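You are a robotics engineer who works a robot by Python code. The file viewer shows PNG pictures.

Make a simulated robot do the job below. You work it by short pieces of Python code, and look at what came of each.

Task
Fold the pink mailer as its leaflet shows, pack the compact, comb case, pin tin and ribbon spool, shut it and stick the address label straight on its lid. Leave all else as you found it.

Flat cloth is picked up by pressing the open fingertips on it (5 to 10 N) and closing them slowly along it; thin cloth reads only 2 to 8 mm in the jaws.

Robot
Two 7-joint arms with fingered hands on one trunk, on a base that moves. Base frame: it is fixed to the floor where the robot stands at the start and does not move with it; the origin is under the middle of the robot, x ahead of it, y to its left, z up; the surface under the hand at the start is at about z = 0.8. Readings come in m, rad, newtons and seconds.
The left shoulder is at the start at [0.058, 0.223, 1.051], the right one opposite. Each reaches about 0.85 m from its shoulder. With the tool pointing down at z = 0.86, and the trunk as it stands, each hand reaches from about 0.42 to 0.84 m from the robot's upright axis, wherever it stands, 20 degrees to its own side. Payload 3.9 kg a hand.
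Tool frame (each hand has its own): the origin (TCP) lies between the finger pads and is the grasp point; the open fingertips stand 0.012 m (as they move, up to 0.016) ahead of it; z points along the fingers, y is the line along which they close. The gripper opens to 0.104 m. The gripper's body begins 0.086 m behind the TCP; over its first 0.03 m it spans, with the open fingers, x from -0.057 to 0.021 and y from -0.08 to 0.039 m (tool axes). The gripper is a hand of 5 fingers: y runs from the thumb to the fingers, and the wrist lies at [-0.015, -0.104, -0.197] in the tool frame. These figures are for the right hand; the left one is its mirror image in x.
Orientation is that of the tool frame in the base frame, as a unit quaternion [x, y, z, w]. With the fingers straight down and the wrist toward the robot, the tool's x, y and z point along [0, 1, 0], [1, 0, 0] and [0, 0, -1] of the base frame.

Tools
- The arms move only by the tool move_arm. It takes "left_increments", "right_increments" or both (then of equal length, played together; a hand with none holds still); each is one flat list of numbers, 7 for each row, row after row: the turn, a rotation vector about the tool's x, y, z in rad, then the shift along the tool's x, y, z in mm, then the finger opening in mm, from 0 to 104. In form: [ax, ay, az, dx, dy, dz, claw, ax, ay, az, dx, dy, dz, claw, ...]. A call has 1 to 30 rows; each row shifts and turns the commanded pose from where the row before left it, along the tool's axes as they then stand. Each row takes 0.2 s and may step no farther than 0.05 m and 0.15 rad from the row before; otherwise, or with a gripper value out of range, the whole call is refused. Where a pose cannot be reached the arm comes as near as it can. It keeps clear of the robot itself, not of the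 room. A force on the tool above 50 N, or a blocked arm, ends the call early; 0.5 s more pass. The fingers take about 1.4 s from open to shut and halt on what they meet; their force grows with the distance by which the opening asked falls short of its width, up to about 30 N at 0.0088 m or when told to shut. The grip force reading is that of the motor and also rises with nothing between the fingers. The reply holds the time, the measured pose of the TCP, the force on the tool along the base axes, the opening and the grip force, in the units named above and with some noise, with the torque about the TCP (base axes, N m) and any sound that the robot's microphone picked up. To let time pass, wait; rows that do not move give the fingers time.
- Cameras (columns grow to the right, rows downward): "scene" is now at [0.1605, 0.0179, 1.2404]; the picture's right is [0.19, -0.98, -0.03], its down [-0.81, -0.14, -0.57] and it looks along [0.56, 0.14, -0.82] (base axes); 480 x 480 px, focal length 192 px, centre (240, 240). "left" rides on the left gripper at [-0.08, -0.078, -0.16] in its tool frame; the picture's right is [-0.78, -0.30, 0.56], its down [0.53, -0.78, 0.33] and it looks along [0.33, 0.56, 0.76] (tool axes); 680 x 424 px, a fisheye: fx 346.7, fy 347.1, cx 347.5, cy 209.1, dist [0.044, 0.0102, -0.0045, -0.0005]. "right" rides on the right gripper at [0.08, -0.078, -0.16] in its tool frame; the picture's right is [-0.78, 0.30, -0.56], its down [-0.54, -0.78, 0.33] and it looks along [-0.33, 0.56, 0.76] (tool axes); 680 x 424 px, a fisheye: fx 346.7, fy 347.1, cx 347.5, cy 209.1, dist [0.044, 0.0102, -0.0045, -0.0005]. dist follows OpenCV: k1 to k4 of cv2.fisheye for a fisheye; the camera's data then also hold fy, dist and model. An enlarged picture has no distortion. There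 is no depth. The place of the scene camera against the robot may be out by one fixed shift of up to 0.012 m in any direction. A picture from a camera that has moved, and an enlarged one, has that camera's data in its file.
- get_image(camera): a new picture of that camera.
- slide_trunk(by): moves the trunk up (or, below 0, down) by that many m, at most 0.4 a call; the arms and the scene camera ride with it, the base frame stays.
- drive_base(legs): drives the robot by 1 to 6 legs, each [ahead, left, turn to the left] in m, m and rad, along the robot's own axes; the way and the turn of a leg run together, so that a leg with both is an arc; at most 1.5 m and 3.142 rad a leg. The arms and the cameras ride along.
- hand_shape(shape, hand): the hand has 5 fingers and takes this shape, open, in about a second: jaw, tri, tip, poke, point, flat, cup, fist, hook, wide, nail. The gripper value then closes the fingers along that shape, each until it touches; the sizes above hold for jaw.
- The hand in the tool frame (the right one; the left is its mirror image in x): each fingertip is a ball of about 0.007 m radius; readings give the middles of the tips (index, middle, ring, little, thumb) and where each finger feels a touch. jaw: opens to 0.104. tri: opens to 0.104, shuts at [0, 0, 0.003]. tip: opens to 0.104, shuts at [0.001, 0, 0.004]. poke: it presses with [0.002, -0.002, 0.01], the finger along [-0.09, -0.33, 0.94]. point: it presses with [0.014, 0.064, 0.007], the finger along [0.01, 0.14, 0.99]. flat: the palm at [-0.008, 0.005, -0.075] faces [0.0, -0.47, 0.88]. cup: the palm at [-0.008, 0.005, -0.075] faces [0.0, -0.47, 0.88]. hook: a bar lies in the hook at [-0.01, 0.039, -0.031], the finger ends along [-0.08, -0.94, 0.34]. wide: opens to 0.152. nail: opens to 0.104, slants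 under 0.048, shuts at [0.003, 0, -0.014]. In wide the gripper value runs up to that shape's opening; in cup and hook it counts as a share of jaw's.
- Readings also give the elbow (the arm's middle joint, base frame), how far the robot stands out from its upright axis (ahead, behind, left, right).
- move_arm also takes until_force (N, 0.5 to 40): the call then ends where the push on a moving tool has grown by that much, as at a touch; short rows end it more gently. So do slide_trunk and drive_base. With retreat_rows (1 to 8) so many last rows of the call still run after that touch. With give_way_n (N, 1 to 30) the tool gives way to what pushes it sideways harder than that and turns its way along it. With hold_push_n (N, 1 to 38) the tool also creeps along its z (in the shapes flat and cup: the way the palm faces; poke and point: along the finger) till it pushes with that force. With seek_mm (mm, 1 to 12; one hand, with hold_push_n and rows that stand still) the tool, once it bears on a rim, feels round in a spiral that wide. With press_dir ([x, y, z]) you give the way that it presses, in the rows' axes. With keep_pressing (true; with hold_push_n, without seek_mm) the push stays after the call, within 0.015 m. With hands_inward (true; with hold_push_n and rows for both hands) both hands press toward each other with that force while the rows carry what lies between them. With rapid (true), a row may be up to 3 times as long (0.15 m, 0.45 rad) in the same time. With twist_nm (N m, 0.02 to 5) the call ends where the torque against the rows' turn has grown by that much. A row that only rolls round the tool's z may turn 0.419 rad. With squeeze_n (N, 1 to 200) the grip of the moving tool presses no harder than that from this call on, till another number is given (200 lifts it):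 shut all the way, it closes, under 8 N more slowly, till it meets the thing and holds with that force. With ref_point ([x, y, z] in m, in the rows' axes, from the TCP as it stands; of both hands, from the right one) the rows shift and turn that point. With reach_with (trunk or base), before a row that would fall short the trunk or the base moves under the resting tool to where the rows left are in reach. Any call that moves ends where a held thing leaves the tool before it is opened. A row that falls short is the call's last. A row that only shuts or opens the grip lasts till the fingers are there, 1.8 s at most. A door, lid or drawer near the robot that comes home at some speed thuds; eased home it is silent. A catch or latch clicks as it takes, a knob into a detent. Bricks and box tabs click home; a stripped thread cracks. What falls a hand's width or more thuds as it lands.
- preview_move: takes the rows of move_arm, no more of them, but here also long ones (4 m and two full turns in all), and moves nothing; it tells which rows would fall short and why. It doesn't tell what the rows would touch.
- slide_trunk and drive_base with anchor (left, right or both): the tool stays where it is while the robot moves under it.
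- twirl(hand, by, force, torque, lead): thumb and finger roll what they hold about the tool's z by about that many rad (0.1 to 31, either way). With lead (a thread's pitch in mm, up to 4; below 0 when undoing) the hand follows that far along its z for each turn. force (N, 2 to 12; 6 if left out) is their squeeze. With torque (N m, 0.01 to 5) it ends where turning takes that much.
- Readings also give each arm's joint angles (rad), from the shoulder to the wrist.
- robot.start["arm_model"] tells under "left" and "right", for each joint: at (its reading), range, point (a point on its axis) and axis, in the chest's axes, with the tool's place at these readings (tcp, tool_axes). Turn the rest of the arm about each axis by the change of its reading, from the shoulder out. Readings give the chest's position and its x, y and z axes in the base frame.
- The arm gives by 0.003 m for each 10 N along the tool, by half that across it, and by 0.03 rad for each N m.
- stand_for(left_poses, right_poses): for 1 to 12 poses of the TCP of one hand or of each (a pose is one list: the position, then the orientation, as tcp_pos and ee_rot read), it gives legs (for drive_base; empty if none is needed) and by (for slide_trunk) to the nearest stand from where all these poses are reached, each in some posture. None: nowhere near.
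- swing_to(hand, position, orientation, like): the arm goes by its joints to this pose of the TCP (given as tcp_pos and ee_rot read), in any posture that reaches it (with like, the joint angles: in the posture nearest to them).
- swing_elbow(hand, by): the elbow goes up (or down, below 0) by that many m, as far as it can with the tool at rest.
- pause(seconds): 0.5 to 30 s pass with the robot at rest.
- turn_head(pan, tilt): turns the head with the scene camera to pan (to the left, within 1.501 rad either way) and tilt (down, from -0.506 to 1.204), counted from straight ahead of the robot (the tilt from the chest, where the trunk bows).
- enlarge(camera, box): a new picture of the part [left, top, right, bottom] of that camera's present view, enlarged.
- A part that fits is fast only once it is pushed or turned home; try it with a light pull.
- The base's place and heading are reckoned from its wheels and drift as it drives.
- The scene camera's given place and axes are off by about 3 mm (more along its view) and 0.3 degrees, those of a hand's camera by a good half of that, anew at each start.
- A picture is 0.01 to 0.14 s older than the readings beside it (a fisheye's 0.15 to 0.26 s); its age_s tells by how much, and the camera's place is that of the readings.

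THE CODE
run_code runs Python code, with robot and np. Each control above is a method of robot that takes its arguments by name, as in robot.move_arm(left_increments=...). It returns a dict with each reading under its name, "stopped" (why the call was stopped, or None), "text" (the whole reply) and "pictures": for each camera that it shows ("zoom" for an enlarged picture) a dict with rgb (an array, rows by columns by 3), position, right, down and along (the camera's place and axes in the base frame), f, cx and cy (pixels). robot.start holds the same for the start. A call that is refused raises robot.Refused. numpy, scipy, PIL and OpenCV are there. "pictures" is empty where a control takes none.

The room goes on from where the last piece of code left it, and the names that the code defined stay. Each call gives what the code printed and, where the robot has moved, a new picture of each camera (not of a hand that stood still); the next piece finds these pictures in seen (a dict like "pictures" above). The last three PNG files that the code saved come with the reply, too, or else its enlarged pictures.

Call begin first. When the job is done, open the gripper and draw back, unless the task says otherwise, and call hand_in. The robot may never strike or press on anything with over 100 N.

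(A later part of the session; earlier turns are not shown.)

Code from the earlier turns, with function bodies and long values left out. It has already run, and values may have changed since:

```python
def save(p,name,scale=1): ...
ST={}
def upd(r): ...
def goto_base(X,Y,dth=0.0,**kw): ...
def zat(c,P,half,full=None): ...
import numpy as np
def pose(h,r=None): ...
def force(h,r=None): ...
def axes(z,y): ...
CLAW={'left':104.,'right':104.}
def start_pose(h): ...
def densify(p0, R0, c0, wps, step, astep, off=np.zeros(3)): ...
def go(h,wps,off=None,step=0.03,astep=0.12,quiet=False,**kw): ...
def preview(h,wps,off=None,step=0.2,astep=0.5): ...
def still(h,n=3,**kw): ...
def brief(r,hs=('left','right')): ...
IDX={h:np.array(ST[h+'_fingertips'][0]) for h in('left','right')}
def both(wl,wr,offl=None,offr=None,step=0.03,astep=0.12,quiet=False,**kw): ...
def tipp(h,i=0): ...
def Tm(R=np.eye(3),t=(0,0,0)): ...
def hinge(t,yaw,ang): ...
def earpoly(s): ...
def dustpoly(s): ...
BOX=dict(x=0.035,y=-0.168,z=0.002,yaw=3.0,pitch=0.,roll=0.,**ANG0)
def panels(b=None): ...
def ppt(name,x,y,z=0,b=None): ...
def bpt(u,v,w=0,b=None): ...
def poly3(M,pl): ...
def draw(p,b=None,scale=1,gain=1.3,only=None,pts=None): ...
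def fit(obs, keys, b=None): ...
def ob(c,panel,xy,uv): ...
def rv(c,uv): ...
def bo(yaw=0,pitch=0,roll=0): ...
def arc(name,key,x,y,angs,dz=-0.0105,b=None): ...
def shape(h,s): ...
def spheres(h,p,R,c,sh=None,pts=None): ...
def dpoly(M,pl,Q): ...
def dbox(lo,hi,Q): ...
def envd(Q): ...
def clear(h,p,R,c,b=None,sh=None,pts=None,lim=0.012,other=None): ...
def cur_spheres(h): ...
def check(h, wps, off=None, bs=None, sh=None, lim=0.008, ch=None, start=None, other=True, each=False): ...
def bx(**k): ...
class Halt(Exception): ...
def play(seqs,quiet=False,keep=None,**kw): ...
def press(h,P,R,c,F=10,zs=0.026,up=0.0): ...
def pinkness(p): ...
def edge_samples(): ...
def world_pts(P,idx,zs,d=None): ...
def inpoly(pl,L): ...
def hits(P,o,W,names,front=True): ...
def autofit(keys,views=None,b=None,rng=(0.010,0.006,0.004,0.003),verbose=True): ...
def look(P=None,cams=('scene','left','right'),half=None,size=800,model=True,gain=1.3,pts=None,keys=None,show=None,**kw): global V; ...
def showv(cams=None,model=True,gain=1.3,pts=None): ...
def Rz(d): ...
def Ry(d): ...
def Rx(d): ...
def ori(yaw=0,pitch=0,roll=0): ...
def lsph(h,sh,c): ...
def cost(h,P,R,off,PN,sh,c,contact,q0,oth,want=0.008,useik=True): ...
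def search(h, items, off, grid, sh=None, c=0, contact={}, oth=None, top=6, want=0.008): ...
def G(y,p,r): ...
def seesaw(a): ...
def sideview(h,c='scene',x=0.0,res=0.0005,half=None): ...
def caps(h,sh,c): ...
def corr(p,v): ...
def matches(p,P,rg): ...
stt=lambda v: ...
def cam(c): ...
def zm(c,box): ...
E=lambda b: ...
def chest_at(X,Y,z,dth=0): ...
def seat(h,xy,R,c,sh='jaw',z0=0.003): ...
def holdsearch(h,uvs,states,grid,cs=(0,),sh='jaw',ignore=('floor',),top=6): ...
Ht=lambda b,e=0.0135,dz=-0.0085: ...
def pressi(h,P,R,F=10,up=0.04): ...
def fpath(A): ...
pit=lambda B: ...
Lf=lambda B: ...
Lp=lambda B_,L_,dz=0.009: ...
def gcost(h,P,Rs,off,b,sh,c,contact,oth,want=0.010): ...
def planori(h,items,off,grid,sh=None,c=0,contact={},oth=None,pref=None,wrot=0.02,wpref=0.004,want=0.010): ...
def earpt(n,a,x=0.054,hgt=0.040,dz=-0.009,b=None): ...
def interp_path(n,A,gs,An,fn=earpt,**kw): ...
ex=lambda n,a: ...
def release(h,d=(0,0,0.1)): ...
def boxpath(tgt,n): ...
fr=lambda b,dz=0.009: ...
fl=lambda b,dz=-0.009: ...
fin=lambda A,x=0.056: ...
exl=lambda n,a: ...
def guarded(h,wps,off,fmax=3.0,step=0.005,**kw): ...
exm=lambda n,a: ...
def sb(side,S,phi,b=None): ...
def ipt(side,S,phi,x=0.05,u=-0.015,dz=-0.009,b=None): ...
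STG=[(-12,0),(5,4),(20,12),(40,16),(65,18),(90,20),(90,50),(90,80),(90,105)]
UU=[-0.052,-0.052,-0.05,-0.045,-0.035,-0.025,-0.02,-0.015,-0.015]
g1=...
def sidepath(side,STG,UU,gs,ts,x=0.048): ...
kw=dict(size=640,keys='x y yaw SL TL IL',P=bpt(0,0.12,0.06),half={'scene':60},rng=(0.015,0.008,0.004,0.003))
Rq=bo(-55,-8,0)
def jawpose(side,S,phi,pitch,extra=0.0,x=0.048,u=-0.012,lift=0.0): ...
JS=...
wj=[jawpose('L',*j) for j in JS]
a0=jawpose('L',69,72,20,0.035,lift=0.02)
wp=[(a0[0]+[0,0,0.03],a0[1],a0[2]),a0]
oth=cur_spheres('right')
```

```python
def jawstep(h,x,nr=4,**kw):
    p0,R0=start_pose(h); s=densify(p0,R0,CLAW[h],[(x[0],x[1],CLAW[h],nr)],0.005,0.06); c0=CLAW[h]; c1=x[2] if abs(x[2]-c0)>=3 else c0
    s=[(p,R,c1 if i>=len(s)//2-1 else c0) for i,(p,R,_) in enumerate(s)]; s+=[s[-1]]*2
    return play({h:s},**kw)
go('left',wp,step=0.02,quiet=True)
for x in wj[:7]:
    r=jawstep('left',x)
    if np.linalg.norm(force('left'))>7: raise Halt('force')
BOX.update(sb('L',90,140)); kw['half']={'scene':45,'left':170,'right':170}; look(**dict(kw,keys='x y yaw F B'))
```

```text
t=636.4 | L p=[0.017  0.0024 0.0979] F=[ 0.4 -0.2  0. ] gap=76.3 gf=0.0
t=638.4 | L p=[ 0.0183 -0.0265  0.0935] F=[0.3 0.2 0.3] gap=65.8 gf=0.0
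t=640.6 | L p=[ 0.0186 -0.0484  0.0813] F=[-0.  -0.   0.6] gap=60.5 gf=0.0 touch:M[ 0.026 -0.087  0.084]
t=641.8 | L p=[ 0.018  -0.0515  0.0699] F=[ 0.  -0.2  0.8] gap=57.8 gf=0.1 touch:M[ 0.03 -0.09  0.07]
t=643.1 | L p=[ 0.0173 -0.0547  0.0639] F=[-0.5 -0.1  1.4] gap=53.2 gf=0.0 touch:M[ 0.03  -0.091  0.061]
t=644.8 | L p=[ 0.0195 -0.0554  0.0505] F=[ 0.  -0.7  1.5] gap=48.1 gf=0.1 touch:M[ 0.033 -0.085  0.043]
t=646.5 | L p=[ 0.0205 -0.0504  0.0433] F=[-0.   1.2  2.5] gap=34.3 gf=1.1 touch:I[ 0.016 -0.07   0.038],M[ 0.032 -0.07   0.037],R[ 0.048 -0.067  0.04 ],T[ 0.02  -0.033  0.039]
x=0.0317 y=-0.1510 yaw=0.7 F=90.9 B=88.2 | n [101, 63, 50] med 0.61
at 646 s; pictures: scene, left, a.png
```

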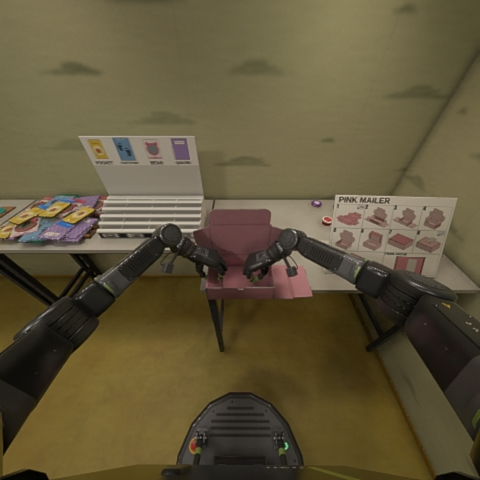

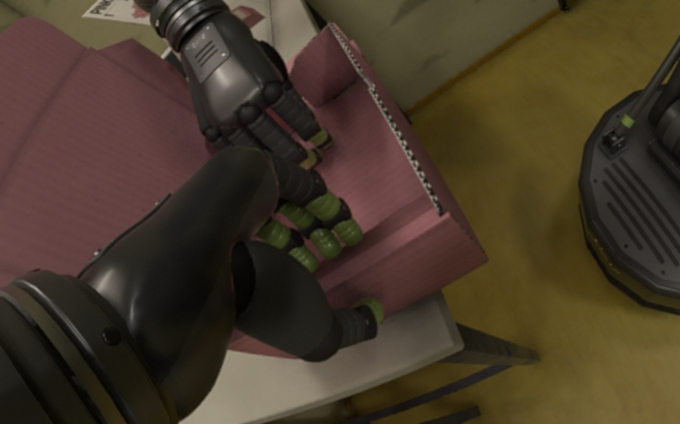

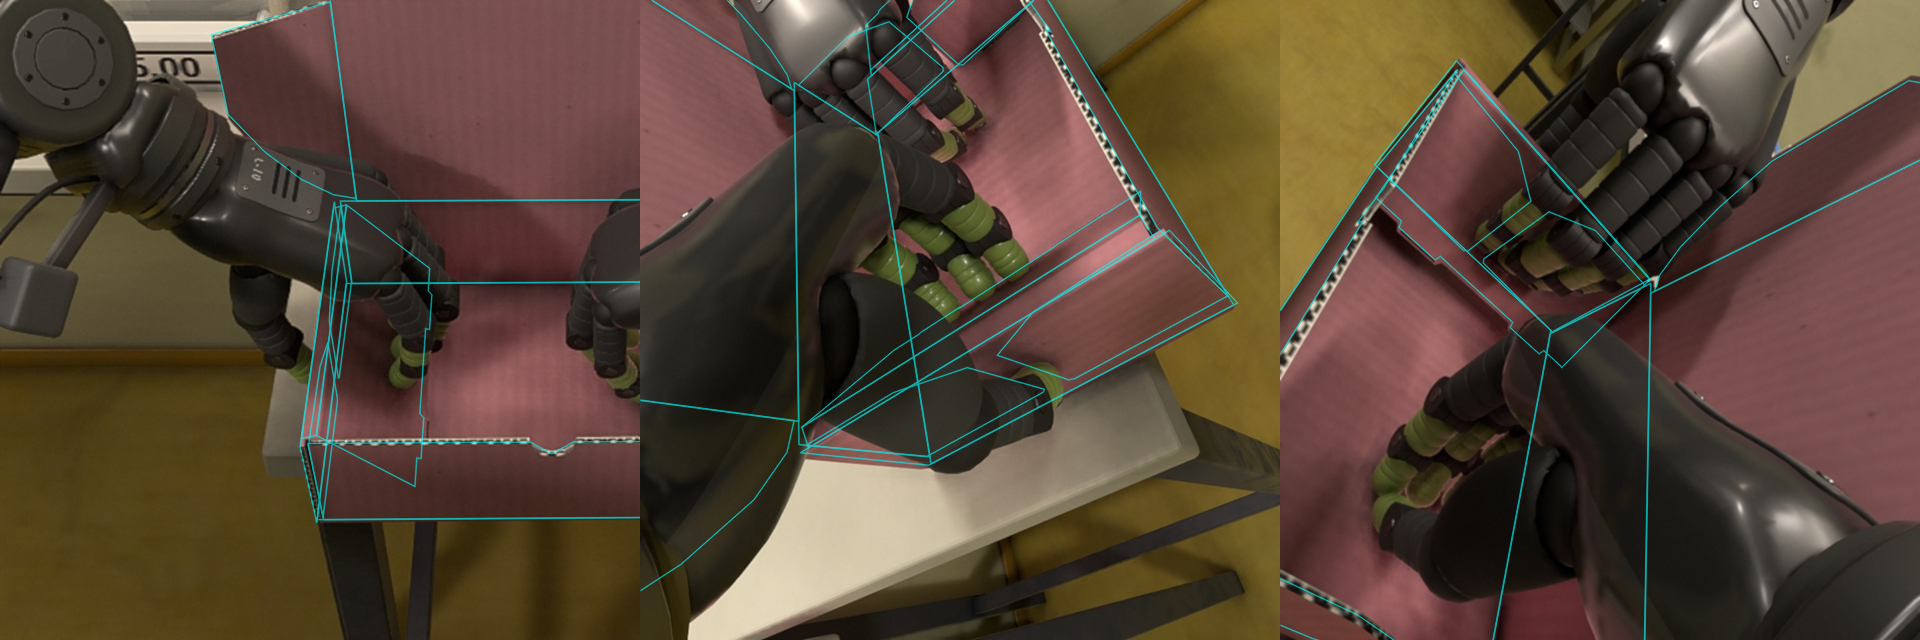

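```python
print(ST['left_fingertips'])
for j in [(90,155,0,0),(90,168,0,0),(90,180,0,0)]:
    r=jawstep('left',jawpose('L',*j,x=0.046)); print(np.array(ST['left_fingertips'])[[0,4],1])
    if np.linalg.norm(force('left'))>9: raise Halt('force')
BOX.update(sb('L',90,180)); look(**dict(kw,keys=None))
```

```text
[[-0.006, 0.0242, 0.0047], [0.011, 0.0242, 0.0038], [0.0279, 0.0213, 0.0009], [0.0431, 0.022, -0.0121], [-0.0006, -0.0238, 0.0034]]
t=648.2 | L p=[ 0.0182 -0.0463  0.0383] F=[2.  1.5 2.1] gap=29.2 gf=1.6 touch:I[ 0.012 -0.063  0.031],M[ 0.03  -0.062  0.032],R[ 0.048 -0.06   0.035],T[ 0.018 -0.032  0.037]
[ 0.0205 -0.0207]
t=649.9 | L p=[ 0.017  -0.0427  0.0355] F=[-1.1  0.5  4.9] gap=22.6 gf=9.5 touch:I[ 0.011 -0.056  0.031],M[ 0.029 -0.056  0.03 ],R[ 0.045 -0.053  0.034],T[ 0.015 -0.033  0.033]
[ 0.0176 -0.0149]
  off target left [-0.0017 -0.0045  0.0058] 0.014
t=651.6 | L p=[ 0.0167 -0.0421  0.0338] F=[-2.2 -3.3  9.7] gap=19.4 gf=24.8 touch:I[ 0.012 -0.055  0.029],M[ 0.029 -0.055  0.029],R[ 0.045 -0.053  0.032],T[ 0.015 -0.032  0.032]
[ 0.017  -0.0137]
Traceback (most recent call last):
  File "code92", line 5, in <module>
    if np.linalg.norm(force('left'))>9: raise Halt('force')
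                                        ^^^^^^^^^^^^^^^^^^^
Halt: force
at 652 s; pictures: scene, left
```

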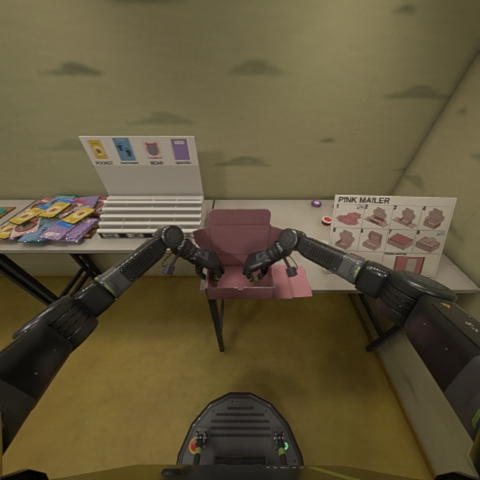

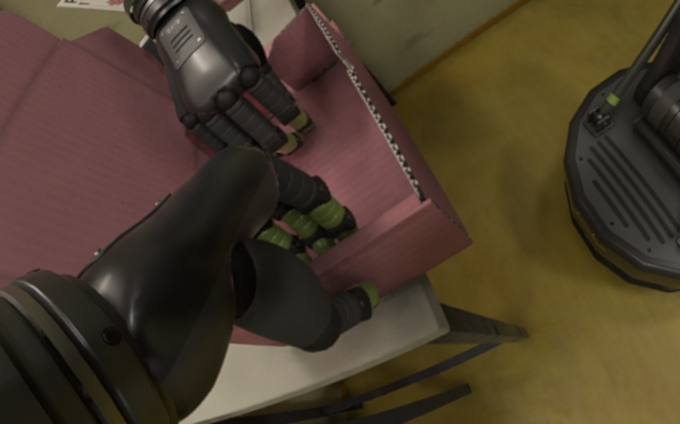

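```python
BOX.update(sb('L',90,163)); look(**dict(kw,keys=None,model=False,gain=1.6))
save(np.clip(zat('scene',bpt(0,0.1,0.02),25)['rgb']*1.8,0,255).astype(np.uint8),'b.png',1.5)
print(brief(upd(robot.pause(seconds=0.5))))
```

```text
t=652.1 | L p=[ 0.017  -0.0421  0.0339] F=[-2.3 -3.6  9.7] gap=19.4 gf=24.5 touch:I[ 0.011 -0.054  0.029],M[ 0.029 -0.055  0.028],R[ 0.043 -0.054  0.031],T[ 0.016 -0.032  0.032] | R p=[ 0.0326 -0.207   0.0135] F=[ 0.6  1.5 15.4] gap=8.6 gf=0.6 touch:I[ 0.023 -0.201  0.003],M[ 0.04  -0.198  0.002],T[ 0.031 -0.215  0.004]
at 652 s; pictures: scene, a.png, b.png
```

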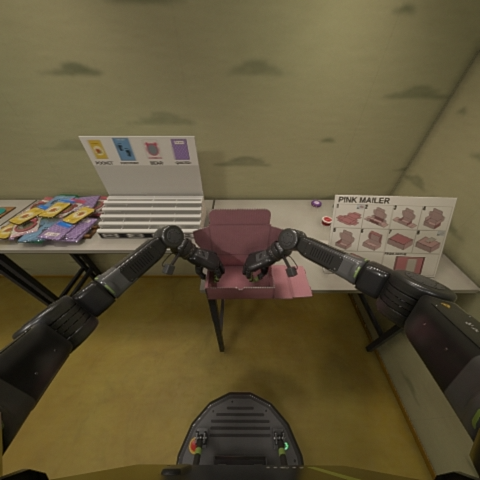

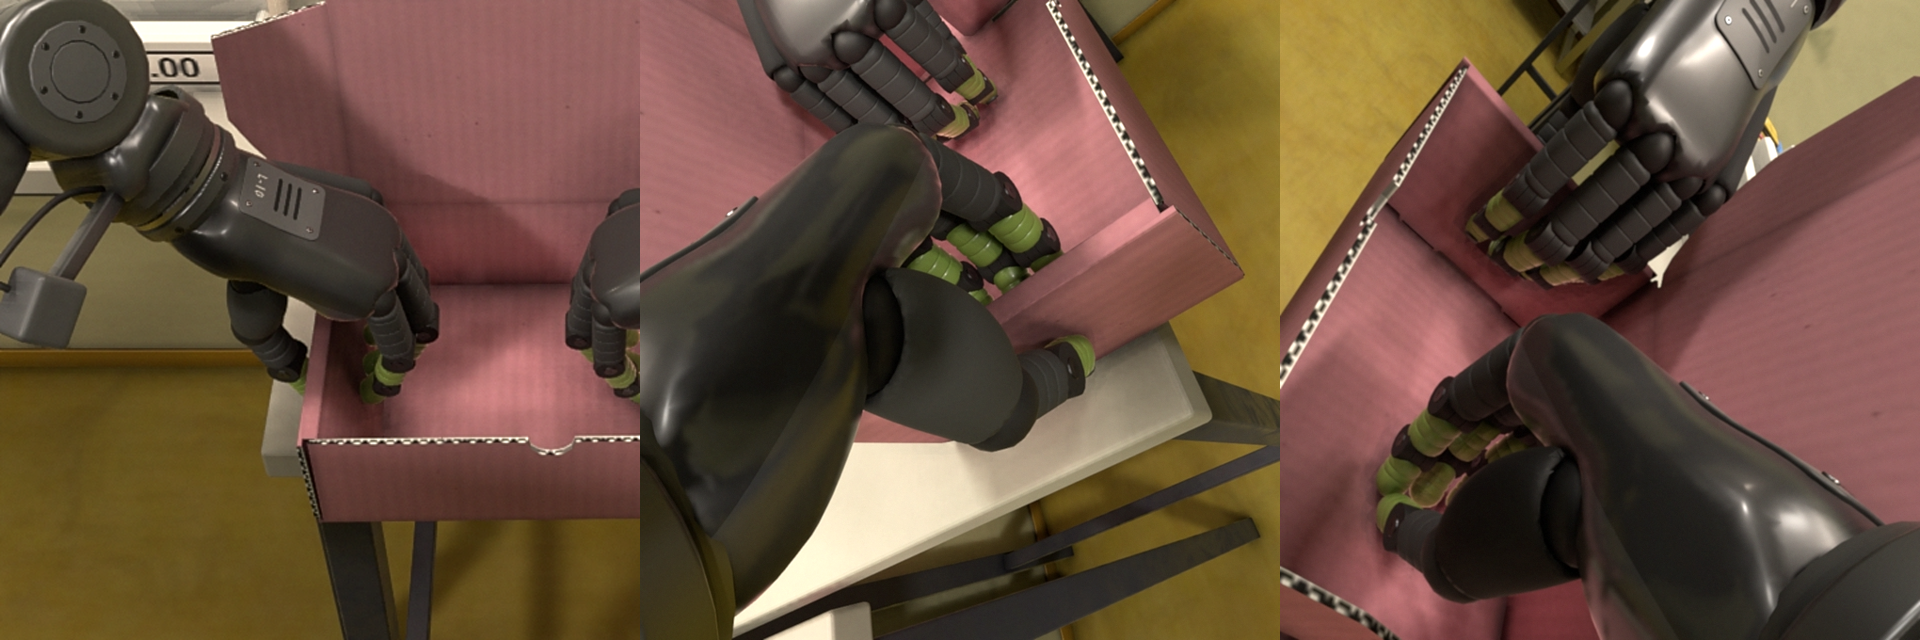

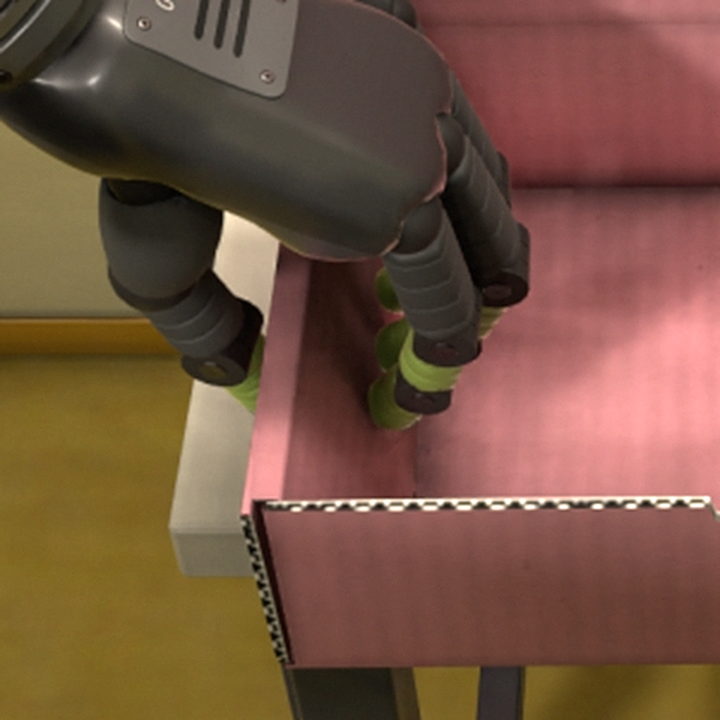

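```python
def hold_rows(h,d,c=None,n=3,ns=3,**kw):
    p,R=start_pose(h); return go(h,[(p+np.array(d),R,None,n)]+([(None,None,c,1)] if c is not None else [])+[(None,None,None,ns)],keep=True,**kw)
for i in range(3):
    r=hold_rows('left',[0,-0.001 if i==0 else 0,0.004])
```

```text
t=653.4 | L p=[ 0.0166 -0.0419  0.0342] F=[ 0.7 -4.1  4.5] gap=19.3 gf=24.2 touch:I[ 0.011 -0.055  0.03 ],M[ 0.03  -0.055  0.03 ],R[ 0.044 -0.053  0.034],T[ 0.016 -0.033  0.032]
t=655.1 | L p=[ 0.0167 -0.041   0.0347] F=[ 1.5 -3.8 -0.2] gap=16.0 gf=15.3 touch:I[ 0.011 -0.052  0.03 ],M[ 0.028 -0.052  0.029],R[ 0.045 -0.051  0.034],T[ 0.017 -0.032  0.033]
t=656.8 | L p=[ 0.0164 -0.0401  0.0368] F=[ 1.1 -4.6  0.1] gap=16.1 gf=12.5 touch:I[ 0.011 -0.052  0.032],M[ 0.026 -0.051  0.032],R[ 0.043 -0.05   0.036],L[ 0.059 -0.046  0.048],T[ 0.015 -0.032  0.035]
at 657 s; pictures: scene, left
```

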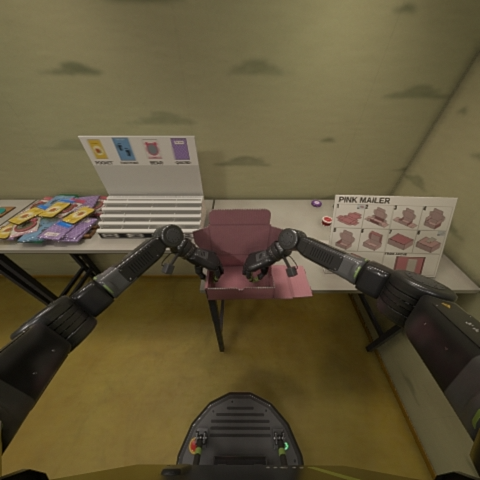

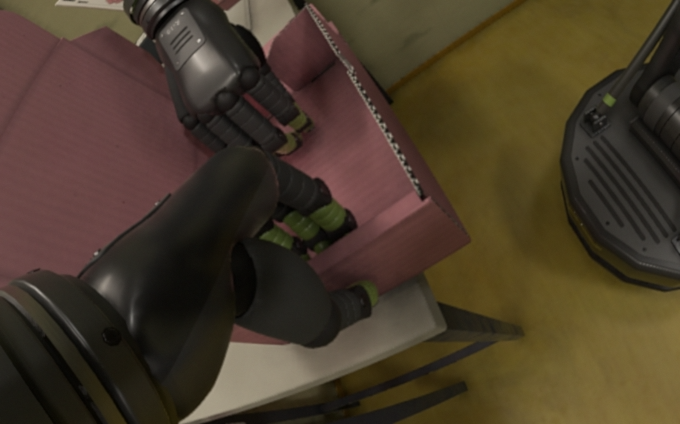

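```python
r=hold_rows('left',[0,0,0],c=6,n=1,ns=5)
r=hold_rows('left',[0,0,0],c=0,n=1,ns=5)
print(r['text'][-600:])
look(**dict(kw,keys=None,model=False,gain=1.6))
```

```text
t=658.7 | L p=[ 0.0168 -0.0368  0.0379] F=[-0.2 -0.2 -0.2] gap=10.6 gf=15.0 touch:I[ 0.011 -0.041  0.035],M[ 0.028 -0.041  0.036],R[ 0.043 -0.041  0.038],T[ 0.016 -0.032  0.036]
t=660.9 | L p=[ 0.018  -0.0389  0.0409] F=[0.6 1.2 0.1] gap=5.8 gf=30.8 touch:I[ 0.008 -0.043  0.038],M[ 0.029 -0.042  0.039],R[ 0.046 -0.043  0.041],L[ 0.06  -0.043  0.052],T[ 0.017 -0.035  0.039]
, [0.0003, -0.0066, 0.001]]
right_touch: [[0.0089, 0.0058, 0.0097], [-0.0052, 0.0084, 0.0101], -, -, [0.0025, -0.0088, 0.0101]]
right_joint angles: [1.065, 0.415, -1.333, 1.126, 1.719, -0.991, -1.136]
right_elbow: [0.0751, -0.0409, 1.0753]
left joints allow a turn about the tool's z of: [1.92, -2.967]
trunk travel left (down, up): [-0.338, 0.053]
robot x, y, heading: [-0.2822, 0.2122, 0.261]
stands out: [0.575, 0.343, 0.441, 0.412]
chest position: [-0.3095, 0.2064, 1.2235]
chest axes: [[0.9666, 0.2559, -0.0118], [-0.2559, 0.9667, -0.0006], [0.0113, 0.0036, 0.9999]]
head pan, tilt: [0.0, 0.749]
at 661 s; pictures: scene, left, a.png
```

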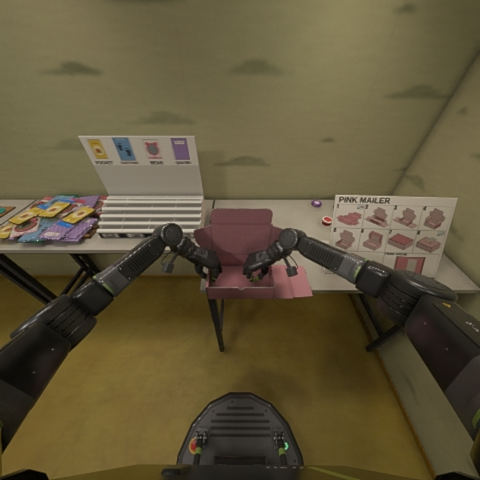

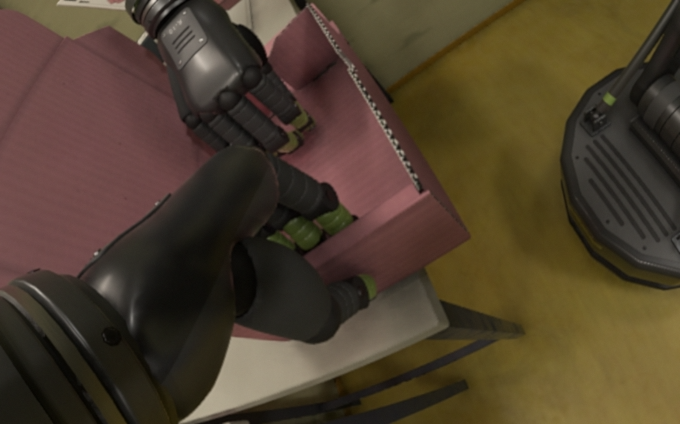

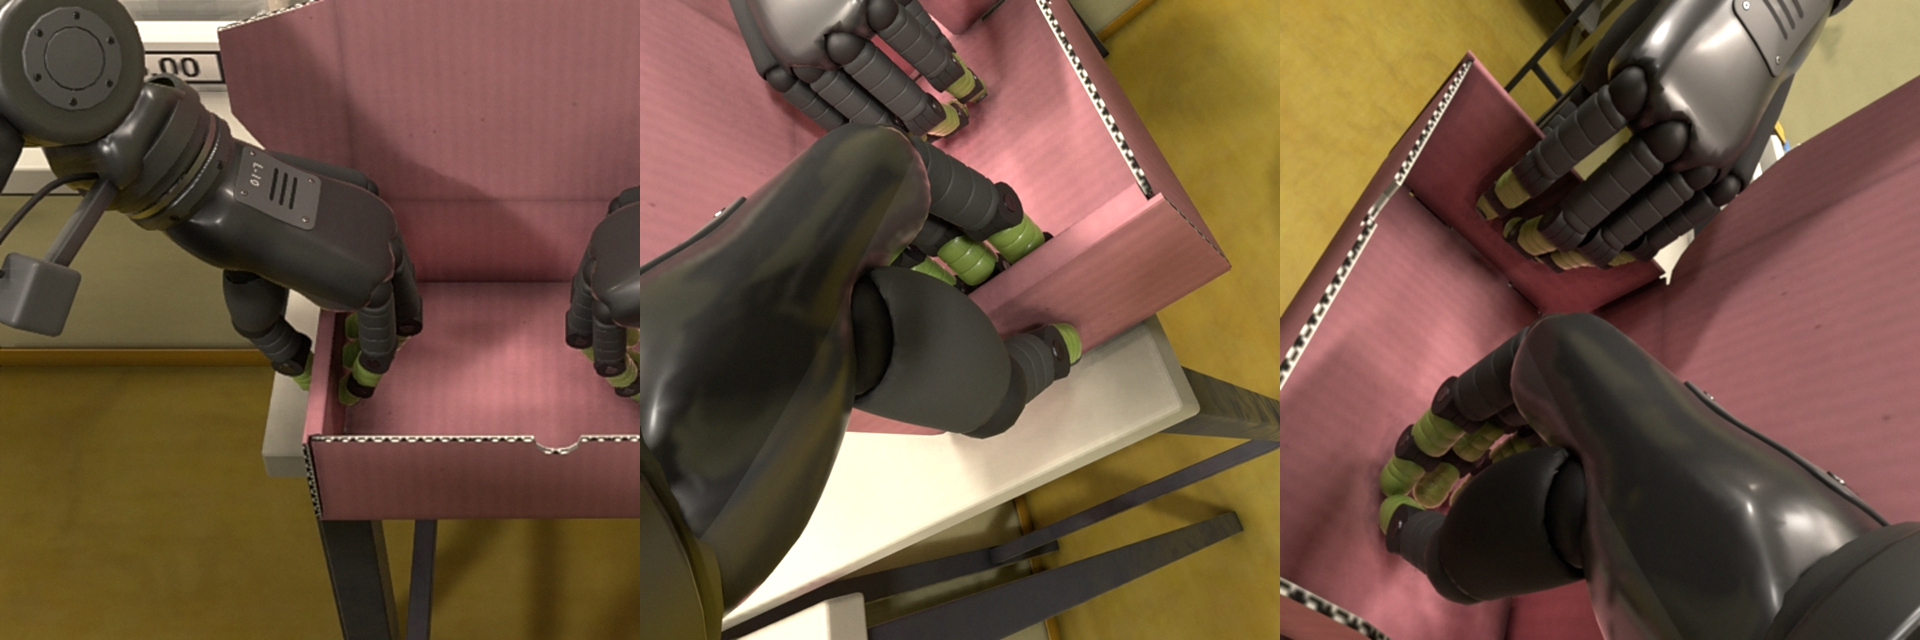

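```python
print([k for k in r if k not in robot.start])
r=hold_rows('left',[0,0.001,-0.004]); r=hold_rows('left',[0,0,-0.003])
r=hold_rows('left',[0,0,0.003],c=12,ns=4); r=hold_rows('left',[0,0,0],c=20,ns=4); r=hold_rows('left',[0,0,0],c=35,ns=4)
look(**dict(kw,keys=None,model=False,gain=1.6))
```

```text
['left_mean force', 'left_touch', 'right_mean force', 'right_touch', "left joints allow a turn about the tool's z of"]
t=662.2 | L p=[ 0.0173 -0.0373  0.0356] F=[-0.3 -0.1 -0.1] gap=6.4 gf=29.7 touch:I[ 0.014 -0.042  0.033],M[ 0.029 -0.041  0.032],R[ 0.044 -0.04   0.037],L[ 0.06  -0.041  0.047],T[ 0.017 -0.033  0.033]
t=663.5 | L p=[ 0.0184 -0.0373  0.0367] F=[ 1.  -1.4 -0.3] gap=6.1 gf=29.7 touch:I[ 0.01  -0.042  0.034],M[ 0.029 -0.041  0.035],R[ 0.045 -0.041  0.038],L[ 0.061 -0.041  0.049],T[ 0.016 -0.033  0.034]
t=666.5 | L p=[ 0.0191 -0.0373  0.0383] F=[ 0.1 -0.1  0. ] gap=12.1 gf=0.0 || heard: click, click
t=668.4 | L p=[ 0.0191 -0.0374  0.0383] F=[ 0.  -0.1  0. ] gap=19.6 gf=0.1
t=670.5 | L p=[ 0.0191 -0.0374  0.0383] F=[-0.   0.2 -0.2] gap=34.7 gf=0.1
at 671 s; pictures: scene, left, a.png
```

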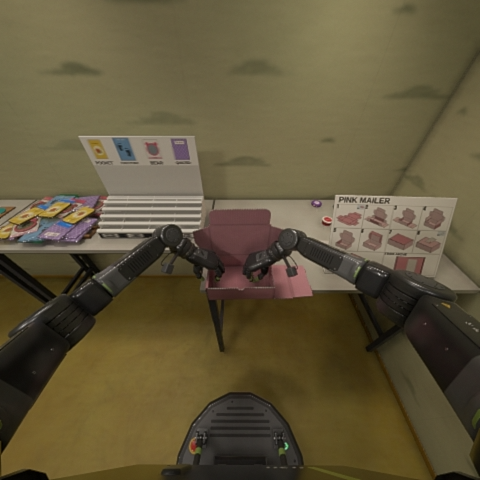

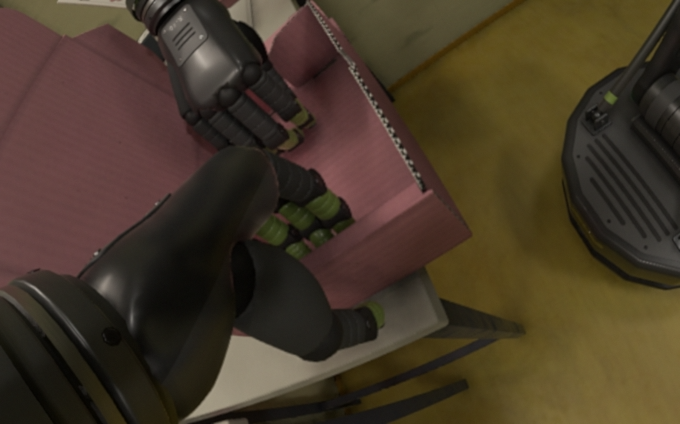

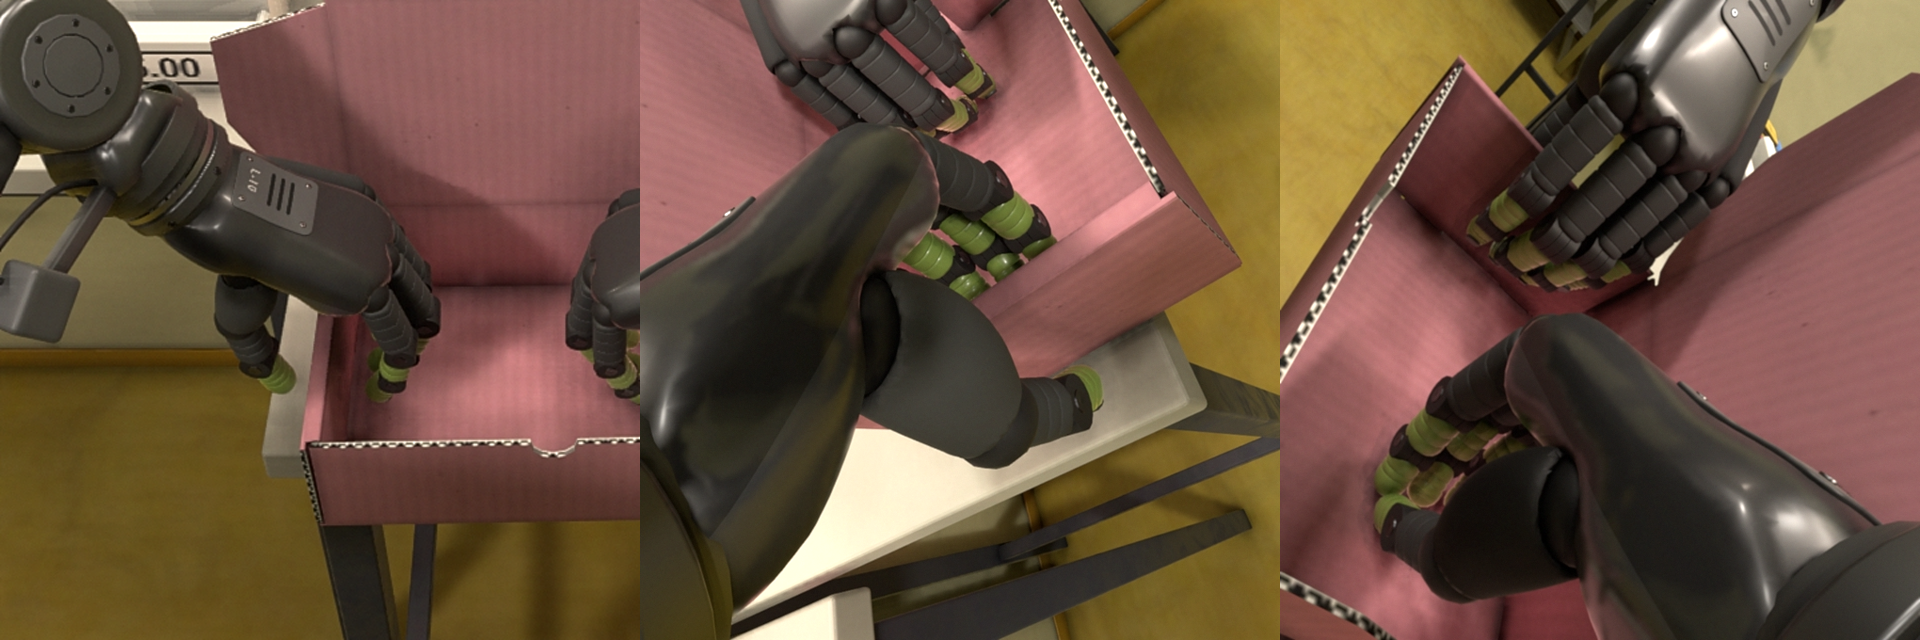

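```python
import inspect
BOX.update(sb('L',90,180))
print(BOX)
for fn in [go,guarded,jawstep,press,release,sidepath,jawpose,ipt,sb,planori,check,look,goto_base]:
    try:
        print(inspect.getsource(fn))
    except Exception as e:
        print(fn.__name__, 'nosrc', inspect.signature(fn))
```

```text
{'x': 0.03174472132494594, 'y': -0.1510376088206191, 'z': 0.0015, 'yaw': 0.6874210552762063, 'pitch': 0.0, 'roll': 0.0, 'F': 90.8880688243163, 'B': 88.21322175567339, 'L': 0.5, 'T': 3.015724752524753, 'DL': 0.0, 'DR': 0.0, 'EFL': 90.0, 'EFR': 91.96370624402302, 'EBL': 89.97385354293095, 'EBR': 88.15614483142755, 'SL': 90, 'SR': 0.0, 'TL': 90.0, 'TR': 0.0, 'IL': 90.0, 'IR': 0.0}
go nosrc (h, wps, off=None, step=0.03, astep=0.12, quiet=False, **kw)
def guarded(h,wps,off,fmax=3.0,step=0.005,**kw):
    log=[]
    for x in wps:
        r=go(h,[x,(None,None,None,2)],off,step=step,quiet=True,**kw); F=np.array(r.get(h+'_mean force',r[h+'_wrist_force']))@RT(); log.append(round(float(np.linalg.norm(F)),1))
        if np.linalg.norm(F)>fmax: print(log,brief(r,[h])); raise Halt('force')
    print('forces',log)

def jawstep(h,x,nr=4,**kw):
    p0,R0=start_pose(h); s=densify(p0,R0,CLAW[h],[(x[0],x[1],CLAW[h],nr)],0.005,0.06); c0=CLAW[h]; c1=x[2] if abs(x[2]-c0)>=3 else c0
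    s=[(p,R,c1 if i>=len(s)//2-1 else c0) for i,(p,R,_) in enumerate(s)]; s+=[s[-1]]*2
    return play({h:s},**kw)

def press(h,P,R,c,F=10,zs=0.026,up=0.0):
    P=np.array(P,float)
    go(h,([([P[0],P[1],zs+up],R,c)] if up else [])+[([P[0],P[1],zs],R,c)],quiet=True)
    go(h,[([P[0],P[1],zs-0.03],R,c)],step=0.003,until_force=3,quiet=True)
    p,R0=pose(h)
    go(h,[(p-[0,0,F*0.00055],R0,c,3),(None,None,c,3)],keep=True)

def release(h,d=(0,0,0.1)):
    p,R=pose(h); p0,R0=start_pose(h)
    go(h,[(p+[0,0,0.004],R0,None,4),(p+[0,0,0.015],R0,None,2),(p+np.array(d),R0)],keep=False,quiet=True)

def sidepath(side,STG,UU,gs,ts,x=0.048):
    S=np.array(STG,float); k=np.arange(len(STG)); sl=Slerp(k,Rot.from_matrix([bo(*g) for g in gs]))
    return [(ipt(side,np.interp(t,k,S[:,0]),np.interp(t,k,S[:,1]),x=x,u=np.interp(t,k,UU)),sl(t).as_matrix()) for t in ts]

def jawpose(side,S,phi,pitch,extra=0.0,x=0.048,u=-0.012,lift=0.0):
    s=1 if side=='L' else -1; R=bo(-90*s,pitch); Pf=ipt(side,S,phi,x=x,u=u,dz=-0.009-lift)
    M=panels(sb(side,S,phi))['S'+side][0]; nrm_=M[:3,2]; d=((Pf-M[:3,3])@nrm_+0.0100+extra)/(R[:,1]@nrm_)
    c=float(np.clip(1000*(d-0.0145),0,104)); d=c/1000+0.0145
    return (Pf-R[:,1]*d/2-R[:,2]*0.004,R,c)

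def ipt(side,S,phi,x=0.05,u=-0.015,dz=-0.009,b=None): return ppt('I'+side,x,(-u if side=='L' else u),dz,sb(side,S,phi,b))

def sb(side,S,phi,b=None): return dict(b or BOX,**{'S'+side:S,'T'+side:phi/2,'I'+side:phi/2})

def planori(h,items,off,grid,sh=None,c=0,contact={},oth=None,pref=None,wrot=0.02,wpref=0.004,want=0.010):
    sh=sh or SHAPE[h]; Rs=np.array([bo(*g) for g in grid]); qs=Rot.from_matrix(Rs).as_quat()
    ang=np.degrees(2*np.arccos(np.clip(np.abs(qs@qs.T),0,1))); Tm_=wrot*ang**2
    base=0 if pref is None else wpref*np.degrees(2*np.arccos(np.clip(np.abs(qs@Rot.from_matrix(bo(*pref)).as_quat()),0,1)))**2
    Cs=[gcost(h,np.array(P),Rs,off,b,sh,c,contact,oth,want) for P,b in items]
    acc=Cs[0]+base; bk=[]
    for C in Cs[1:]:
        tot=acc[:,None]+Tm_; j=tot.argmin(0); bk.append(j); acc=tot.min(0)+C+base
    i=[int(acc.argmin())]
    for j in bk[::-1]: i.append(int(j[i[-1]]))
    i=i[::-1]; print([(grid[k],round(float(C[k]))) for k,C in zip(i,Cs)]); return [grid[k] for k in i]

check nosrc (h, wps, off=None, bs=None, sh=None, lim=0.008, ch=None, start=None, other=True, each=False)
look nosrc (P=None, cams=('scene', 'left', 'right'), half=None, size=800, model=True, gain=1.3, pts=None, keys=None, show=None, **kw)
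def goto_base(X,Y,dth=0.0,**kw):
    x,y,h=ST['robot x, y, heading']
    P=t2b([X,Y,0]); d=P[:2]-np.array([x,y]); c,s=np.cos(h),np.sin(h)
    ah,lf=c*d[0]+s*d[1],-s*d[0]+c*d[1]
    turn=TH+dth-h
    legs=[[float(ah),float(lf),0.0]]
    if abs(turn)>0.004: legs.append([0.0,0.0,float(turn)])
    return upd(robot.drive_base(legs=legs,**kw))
at 671 s; pictures: none, as the robot has not moved
```

```python
p,R=pose('left')
go('left',[(p+[0,0,0.10],start_pose('left')[1],35)],step=0.01,quiet=True)
release('right',(0,0,0.125))
print(brief(ST) if False else (pose('left')[0],pose('right')[0]))
look(keys=['x','y','yaw','F','B'])
```

```text
(array([ 0.0192, -0.0381,  0.1395]), array([ 0.0327, -0.2041,  0.1371]))
x=0.0314 y=-0.1504 yaw=1.3 F=90.8 B=87.7 | n [252, 133, 120] med 0.75
at 677 s; pictures: scene, right, left
```

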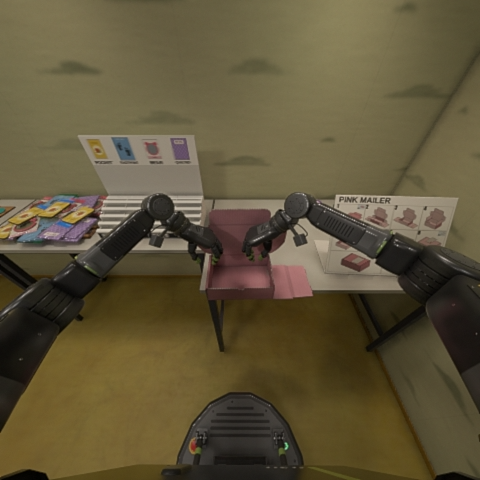

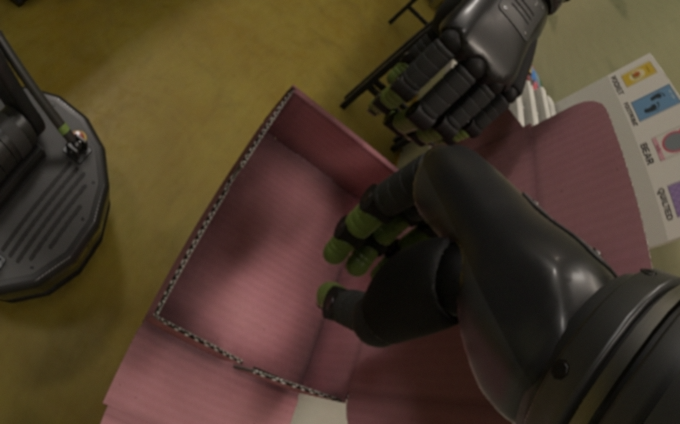

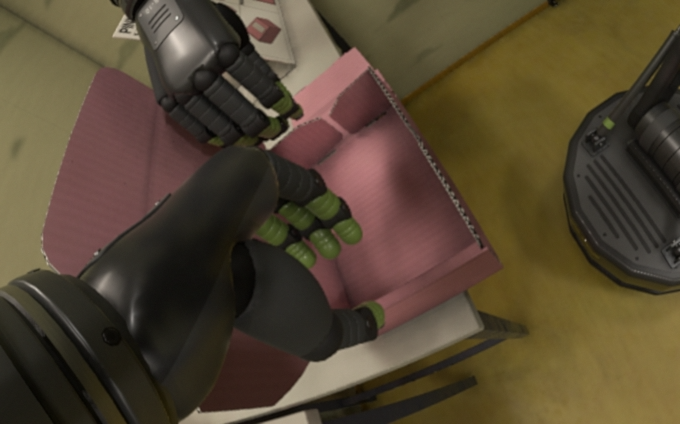

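```python
import os
print(os.getcwd(), [f for f in os.listdir('.') if f.endswith('png')])
look(keys=['x','y','yaw'])
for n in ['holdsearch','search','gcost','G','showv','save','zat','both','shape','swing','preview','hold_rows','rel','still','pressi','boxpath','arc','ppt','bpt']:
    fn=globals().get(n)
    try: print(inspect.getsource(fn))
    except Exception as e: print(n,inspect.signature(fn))
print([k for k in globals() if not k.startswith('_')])
```

```text
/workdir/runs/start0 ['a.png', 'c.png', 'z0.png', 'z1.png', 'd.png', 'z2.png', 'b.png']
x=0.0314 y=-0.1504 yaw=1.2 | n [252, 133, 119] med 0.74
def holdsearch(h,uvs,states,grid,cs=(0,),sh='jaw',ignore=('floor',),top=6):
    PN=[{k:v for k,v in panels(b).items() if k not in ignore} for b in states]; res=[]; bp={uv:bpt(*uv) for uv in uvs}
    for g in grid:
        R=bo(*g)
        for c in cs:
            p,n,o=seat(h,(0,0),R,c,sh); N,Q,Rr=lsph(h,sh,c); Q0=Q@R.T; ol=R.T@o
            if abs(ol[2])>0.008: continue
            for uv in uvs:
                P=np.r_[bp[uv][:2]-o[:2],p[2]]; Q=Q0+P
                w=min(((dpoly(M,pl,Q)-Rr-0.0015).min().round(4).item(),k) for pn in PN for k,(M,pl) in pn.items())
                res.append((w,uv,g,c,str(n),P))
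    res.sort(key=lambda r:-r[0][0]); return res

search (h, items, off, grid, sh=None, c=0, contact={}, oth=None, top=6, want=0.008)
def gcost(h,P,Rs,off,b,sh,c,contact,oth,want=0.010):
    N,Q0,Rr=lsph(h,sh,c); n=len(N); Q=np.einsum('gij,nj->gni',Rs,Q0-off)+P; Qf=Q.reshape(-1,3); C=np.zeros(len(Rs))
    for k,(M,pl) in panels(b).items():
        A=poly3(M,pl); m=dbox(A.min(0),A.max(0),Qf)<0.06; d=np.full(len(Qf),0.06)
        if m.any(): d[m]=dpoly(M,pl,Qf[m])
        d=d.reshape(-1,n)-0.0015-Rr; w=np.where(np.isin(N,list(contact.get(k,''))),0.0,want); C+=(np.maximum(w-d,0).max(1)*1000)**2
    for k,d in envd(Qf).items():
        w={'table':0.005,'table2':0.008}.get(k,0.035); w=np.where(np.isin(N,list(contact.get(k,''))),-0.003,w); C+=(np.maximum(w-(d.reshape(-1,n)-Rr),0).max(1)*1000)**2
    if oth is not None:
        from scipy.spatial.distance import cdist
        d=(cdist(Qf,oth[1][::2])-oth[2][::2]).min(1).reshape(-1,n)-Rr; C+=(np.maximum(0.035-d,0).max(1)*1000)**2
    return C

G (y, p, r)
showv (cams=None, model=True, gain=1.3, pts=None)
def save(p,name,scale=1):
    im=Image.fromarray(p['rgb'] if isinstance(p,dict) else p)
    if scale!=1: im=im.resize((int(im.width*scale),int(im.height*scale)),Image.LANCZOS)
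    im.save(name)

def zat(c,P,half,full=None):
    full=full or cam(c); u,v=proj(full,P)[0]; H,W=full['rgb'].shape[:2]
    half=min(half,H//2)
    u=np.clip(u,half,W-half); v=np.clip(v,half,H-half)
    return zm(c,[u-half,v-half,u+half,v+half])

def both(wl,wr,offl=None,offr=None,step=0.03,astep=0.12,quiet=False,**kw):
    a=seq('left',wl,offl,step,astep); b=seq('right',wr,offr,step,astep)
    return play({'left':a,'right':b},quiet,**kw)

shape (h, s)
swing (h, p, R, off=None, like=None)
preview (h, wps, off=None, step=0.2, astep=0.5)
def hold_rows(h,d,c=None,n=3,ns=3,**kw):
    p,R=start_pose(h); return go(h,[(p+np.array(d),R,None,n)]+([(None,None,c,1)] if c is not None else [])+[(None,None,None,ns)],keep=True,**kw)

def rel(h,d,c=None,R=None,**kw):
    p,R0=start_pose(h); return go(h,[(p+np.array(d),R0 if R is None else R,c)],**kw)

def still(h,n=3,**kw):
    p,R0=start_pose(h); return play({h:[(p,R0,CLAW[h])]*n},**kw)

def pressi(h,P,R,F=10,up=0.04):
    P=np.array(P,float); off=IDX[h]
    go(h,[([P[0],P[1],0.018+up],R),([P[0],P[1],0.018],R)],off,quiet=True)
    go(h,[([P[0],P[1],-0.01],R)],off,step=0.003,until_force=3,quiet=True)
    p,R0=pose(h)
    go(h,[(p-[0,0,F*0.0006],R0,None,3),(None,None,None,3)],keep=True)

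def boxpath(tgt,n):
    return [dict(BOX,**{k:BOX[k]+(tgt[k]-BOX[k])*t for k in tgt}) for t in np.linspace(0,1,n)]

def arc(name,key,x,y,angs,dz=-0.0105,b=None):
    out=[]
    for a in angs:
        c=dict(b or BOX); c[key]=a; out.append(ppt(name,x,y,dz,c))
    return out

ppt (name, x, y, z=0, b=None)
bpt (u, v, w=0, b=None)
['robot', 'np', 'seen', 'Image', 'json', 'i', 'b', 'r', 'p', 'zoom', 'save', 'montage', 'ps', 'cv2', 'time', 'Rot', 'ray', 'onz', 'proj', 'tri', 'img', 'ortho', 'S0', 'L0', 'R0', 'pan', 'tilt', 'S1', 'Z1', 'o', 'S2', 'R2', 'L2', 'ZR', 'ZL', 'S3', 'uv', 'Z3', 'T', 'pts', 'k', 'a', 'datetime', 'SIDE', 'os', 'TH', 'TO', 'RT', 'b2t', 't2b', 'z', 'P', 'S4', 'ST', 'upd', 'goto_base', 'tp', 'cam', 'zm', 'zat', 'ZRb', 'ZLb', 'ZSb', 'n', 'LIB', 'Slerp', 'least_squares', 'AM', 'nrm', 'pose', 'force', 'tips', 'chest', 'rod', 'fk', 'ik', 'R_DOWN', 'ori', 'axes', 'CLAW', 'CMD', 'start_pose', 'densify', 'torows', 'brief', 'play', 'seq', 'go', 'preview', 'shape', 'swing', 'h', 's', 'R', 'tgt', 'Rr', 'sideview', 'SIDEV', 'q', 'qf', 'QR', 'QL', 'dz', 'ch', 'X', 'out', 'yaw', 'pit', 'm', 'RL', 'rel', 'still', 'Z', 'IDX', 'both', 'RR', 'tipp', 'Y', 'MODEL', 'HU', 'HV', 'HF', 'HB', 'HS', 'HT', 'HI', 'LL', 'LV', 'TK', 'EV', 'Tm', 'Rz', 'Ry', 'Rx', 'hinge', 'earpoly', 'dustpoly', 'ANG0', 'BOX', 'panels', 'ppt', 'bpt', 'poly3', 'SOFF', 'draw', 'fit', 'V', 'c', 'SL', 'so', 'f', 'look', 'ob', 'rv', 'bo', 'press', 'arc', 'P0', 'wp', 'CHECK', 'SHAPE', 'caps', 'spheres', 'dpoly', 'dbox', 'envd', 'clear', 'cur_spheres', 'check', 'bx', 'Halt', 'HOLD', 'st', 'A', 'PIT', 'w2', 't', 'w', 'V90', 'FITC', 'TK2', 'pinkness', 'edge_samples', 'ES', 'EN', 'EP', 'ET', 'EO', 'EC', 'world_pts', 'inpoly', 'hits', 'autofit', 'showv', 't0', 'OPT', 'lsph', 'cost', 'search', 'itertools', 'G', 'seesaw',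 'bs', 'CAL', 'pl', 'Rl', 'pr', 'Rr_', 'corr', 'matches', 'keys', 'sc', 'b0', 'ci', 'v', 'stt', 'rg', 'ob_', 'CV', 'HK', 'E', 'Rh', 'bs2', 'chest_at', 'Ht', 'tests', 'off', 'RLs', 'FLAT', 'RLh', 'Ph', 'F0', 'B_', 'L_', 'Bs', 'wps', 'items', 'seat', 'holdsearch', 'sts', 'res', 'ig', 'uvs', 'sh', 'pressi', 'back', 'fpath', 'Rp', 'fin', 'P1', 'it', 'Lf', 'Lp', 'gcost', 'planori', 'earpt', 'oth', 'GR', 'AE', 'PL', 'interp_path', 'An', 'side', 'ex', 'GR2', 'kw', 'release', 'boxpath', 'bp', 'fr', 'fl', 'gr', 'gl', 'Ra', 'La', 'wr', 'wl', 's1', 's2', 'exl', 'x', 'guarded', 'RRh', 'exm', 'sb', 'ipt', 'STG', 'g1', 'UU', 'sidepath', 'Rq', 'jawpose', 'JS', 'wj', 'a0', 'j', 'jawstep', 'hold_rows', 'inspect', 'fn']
at 677 s; pictures: none, as the robot has not moved
```

```python
look(show=True)
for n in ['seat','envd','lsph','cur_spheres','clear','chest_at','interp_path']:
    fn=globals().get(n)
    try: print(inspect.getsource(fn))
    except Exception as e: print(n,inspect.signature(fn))
print(STG,UU,g1,JS)
print(ST['left_joints'] if 'left_joints' in ST else list(ST.keys()))
```

```text
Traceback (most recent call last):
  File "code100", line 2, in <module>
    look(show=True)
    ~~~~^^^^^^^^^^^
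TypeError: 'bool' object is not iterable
at 677 s; pictures: 949_zoom.png, 951_zoom.png, 953_zoom.png
```

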